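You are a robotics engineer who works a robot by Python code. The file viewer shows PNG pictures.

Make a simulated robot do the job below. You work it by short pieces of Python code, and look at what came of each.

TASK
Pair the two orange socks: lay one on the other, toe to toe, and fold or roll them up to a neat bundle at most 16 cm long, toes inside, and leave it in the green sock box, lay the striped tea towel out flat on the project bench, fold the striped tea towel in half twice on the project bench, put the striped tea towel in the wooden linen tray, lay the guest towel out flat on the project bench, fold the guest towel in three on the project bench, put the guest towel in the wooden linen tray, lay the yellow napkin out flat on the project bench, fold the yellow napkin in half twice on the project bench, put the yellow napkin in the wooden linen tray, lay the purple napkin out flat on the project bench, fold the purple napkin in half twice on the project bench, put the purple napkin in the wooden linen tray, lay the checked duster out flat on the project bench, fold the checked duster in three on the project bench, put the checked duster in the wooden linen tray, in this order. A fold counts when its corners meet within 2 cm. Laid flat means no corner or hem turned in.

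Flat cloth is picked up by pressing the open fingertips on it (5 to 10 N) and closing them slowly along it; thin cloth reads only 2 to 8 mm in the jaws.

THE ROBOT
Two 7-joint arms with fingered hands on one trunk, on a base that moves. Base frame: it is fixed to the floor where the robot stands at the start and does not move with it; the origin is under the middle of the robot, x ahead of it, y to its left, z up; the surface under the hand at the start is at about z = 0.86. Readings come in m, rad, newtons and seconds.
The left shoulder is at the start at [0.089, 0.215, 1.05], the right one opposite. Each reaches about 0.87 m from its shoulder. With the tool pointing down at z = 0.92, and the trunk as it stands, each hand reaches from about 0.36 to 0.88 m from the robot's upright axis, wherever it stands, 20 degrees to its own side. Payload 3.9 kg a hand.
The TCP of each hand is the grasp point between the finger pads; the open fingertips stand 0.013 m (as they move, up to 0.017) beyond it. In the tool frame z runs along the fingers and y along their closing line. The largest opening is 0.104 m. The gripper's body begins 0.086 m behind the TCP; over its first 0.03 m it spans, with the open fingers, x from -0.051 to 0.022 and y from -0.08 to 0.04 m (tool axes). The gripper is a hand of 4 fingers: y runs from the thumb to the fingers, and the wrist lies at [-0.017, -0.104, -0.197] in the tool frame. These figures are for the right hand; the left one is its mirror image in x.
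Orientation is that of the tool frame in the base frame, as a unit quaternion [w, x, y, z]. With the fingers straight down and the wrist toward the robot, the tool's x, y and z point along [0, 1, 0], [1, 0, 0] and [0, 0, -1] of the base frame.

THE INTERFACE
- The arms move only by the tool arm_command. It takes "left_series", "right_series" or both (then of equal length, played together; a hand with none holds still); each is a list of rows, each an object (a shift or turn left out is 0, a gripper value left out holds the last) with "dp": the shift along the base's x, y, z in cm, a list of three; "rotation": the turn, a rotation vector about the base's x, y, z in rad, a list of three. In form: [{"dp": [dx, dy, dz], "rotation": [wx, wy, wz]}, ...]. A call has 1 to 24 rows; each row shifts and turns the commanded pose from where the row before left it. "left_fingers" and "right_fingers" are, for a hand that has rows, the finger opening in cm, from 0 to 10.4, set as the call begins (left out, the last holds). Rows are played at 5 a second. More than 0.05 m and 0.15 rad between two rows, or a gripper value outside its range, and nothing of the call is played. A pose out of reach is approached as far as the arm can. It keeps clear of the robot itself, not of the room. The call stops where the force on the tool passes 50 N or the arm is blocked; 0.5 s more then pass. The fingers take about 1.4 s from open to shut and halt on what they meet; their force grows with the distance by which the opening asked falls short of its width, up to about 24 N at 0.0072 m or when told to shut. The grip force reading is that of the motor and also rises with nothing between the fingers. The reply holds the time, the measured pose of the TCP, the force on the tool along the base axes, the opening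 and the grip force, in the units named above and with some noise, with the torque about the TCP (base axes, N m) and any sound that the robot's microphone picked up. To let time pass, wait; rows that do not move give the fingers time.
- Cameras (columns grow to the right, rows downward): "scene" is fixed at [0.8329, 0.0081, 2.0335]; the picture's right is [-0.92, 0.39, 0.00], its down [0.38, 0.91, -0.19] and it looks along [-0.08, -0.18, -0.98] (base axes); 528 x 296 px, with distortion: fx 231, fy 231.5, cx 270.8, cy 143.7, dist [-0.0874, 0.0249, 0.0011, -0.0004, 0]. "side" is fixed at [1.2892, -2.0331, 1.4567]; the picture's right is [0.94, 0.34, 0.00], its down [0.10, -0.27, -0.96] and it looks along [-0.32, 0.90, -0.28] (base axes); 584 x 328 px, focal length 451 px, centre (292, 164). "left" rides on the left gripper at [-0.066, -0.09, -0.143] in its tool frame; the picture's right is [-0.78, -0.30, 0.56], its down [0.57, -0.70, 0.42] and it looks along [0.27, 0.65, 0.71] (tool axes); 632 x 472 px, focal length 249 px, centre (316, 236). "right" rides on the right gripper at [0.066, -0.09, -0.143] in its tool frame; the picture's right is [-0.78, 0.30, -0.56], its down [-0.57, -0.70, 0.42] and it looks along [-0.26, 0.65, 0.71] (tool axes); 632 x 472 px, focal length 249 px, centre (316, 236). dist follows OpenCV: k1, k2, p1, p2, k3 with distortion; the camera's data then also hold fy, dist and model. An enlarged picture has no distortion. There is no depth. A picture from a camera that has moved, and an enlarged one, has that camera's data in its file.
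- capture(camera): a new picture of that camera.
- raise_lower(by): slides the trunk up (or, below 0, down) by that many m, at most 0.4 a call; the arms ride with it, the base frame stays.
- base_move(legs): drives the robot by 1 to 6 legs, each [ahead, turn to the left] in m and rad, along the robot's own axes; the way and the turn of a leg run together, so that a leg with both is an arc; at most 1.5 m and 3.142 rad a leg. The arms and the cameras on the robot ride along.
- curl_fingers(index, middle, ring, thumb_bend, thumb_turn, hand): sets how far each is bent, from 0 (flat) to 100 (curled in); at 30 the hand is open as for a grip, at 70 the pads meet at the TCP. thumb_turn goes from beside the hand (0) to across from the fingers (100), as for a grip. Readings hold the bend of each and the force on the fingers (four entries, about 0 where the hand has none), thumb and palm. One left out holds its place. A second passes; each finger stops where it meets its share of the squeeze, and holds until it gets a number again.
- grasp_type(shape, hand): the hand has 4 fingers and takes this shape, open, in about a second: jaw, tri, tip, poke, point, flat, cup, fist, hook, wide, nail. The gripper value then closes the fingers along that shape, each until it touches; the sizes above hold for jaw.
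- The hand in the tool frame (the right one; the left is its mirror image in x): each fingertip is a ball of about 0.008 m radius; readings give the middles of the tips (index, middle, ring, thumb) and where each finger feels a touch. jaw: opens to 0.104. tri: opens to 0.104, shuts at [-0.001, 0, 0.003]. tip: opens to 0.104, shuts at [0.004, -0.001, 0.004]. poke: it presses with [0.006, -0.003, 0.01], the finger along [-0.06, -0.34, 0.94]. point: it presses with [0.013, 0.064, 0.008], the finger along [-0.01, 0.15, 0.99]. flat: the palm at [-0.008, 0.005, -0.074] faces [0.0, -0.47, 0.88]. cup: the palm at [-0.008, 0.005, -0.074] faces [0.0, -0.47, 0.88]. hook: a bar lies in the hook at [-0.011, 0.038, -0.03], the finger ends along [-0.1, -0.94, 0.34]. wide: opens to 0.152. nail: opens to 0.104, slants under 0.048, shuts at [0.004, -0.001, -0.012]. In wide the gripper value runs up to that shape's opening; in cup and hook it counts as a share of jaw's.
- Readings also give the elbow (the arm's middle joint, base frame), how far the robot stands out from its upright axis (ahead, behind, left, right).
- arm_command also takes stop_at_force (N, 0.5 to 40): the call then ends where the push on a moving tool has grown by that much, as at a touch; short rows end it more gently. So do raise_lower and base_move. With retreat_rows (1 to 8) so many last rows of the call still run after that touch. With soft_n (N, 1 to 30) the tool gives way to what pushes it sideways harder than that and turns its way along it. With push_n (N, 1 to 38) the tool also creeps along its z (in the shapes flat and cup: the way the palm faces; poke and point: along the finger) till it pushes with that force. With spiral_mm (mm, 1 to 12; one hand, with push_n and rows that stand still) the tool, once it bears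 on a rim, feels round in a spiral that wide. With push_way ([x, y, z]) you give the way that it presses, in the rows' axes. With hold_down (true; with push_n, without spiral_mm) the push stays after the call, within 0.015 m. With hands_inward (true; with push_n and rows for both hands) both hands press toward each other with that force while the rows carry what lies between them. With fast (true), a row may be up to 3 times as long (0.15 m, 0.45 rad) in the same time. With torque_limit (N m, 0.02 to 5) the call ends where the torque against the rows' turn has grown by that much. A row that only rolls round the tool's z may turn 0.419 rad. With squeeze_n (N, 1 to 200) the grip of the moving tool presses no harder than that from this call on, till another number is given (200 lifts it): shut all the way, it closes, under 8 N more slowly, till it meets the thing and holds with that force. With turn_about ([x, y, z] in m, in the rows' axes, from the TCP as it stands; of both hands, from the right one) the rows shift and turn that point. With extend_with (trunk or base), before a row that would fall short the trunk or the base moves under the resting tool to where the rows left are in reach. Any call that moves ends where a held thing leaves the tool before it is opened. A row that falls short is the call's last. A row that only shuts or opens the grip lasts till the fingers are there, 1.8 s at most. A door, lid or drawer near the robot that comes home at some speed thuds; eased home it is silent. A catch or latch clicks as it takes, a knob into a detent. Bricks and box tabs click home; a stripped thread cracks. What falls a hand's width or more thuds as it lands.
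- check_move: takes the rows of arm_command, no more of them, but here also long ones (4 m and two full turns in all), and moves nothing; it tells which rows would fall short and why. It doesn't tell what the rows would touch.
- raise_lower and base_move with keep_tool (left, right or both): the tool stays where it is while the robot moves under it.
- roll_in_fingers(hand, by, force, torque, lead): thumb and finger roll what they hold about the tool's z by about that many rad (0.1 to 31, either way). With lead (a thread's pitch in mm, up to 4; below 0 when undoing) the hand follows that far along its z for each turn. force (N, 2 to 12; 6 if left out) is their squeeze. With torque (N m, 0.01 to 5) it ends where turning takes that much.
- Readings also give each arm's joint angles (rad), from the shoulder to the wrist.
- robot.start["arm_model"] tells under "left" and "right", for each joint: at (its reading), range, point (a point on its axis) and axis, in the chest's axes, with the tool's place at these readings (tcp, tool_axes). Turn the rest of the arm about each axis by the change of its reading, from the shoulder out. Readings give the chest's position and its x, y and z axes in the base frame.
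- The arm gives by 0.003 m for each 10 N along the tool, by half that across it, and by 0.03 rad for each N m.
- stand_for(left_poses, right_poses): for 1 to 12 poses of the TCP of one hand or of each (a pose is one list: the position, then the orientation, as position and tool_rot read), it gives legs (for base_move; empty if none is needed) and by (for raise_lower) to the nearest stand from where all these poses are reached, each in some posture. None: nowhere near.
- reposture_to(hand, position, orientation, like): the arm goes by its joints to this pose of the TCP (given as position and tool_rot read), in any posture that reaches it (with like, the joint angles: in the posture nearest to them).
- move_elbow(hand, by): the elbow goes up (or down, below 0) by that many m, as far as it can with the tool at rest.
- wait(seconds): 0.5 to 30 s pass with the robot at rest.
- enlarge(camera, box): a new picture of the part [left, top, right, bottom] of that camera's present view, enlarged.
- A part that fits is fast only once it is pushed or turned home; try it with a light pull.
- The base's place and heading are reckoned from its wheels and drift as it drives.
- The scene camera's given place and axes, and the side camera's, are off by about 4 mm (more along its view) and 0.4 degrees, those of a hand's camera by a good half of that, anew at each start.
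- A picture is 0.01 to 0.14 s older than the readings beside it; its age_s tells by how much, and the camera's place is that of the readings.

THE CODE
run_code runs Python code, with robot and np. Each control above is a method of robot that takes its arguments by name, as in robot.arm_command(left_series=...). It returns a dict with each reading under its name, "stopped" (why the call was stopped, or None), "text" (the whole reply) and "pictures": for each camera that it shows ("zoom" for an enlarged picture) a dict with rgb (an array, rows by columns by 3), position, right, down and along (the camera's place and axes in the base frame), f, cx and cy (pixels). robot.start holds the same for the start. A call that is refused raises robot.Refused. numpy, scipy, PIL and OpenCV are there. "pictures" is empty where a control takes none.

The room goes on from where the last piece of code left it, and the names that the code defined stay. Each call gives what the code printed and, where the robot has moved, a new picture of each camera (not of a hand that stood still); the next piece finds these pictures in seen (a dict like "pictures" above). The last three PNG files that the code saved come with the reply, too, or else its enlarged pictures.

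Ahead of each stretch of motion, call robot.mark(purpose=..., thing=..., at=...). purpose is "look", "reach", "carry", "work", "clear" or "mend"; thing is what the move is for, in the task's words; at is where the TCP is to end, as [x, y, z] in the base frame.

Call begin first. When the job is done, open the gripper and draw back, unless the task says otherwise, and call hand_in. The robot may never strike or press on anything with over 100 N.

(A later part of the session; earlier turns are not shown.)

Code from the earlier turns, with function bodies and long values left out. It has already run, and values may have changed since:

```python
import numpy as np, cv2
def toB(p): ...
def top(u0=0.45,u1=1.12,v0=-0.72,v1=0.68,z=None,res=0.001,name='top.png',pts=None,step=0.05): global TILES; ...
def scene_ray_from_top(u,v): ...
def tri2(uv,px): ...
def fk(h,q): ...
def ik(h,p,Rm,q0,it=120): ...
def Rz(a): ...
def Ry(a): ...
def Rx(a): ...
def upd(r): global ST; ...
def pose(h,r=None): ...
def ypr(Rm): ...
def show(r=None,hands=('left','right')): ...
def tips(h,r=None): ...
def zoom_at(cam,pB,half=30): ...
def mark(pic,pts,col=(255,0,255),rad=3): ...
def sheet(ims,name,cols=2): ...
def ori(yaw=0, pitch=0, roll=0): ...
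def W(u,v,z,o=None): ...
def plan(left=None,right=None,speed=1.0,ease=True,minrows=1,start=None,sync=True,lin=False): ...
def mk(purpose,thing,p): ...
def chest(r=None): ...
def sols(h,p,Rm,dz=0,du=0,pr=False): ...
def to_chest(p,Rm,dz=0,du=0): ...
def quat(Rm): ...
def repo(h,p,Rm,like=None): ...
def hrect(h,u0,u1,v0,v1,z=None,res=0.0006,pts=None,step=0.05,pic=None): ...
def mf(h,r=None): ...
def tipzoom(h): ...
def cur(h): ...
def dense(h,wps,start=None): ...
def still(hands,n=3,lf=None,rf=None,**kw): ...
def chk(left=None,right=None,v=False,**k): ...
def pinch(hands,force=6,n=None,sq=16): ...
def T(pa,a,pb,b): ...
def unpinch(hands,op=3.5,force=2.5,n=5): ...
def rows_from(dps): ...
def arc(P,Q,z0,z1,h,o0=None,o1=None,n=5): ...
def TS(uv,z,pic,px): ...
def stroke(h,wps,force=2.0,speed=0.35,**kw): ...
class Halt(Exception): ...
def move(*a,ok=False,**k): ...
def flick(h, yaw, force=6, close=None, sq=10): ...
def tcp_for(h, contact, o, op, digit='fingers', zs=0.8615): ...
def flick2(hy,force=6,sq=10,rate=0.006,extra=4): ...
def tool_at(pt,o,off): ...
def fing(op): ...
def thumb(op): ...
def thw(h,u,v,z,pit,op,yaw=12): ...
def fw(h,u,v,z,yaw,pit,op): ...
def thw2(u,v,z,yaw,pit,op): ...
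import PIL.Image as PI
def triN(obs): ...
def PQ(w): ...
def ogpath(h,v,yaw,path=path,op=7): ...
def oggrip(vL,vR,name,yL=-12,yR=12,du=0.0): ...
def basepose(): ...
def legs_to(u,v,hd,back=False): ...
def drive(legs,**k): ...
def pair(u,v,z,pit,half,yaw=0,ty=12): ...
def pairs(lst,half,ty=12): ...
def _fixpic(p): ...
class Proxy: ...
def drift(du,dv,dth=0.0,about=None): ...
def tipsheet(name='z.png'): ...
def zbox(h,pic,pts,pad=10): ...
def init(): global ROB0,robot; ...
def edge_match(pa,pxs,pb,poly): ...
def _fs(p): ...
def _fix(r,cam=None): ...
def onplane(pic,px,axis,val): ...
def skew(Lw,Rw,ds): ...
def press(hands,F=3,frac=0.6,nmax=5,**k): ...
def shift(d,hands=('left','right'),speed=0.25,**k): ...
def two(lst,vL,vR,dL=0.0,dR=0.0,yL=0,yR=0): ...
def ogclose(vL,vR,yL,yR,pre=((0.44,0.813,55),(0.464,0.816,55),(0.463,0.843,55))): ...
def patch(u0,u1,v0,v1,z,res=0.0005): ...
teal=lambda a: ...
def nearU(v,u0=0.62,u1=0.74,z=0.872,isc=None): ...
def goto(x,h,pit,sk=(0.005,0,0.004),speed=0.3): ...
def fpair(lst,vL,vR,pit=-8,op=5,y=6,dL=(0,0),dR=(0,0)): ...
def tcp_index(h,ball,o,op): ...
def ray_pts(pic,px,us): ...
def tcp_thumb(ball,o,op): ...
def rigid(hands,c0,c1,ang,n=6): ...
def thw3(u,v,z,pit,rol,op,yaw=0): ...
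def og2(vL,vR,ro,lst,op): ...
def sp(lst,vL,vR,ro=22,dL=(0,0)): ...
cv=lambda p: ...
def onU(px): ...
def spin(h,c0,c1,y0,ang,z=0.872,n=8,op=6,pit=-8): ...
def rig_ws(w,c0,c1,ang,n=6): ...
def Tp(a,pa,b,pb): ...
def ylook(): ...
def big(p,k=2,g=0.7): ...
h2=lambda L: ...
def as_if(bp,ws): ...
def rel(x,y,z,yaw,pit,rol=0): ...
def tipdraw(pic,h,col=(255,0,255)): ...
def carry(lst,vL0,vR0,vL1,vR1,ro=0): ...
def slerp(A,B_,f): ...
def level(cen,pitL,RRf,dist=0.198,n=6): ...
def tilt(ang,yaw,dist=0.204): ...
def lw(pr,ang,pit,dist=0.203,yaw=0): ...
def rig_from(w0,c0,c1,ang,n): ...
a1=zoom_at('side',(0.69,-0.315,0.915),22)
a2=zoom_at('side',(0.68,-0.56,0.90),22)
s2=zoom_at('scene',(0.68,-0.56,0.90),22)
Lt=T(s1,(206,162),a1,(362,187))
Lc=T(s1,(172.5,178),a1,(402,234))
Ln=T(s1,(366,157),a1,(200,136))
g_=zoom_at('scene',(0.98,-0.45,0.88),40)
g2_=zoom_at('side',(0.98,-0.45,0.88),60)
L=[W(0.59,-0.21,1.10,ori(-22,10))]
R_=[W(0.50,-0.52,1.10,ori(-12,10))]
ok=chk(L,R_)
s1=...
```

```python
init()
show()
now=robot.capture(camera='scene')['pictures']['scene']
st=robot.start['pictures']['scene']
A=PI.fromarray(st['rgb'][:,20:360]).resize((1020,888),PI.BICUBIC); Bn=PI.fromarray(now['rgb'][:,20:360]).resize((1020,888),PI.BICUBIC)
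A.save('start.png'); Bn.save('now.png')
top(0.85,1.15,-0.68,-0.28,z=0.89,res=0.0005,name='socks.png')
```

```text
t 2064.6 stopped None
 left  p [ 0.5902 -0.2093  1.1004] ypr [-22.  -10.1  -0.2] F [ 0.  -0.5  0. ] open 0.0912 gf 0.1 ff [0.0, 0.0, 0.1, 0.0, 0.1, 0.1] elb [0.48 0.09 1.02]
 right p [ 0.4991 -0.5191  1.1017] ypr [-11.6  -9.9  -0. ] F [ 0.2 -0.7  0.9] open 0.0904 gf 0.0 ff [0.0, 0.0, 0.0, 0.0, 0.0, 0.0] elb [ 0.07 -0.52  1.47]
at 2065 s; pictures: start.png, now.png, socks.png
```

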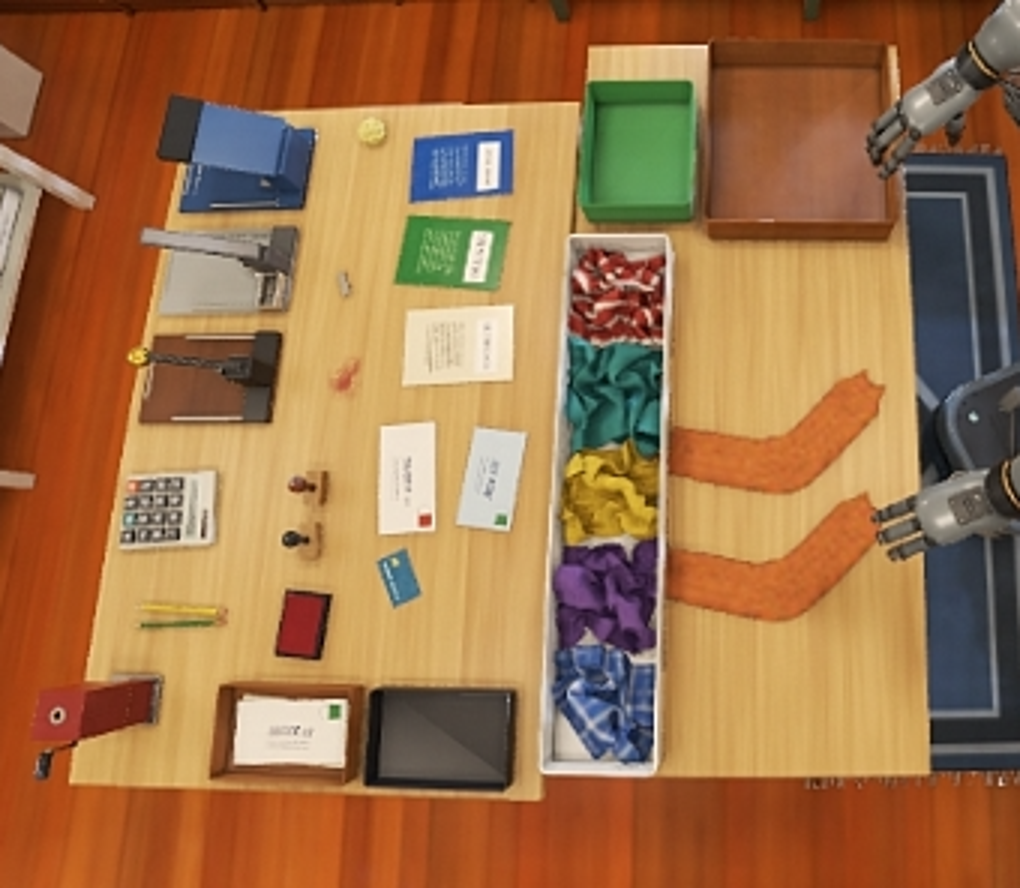

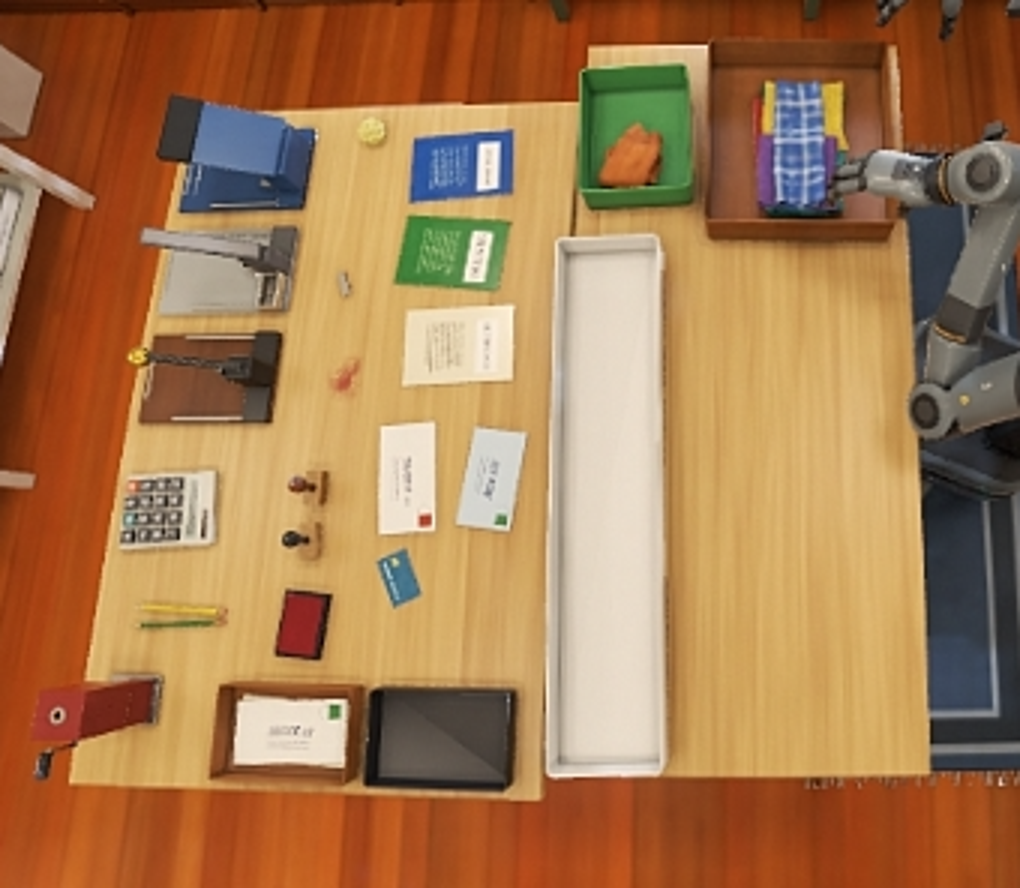

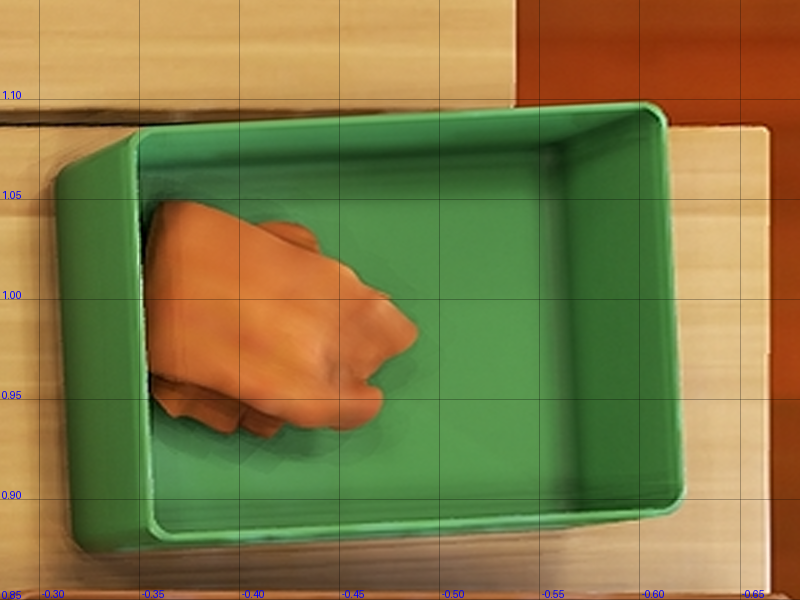

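Request:
hand_in()

```text
Handed in.
```

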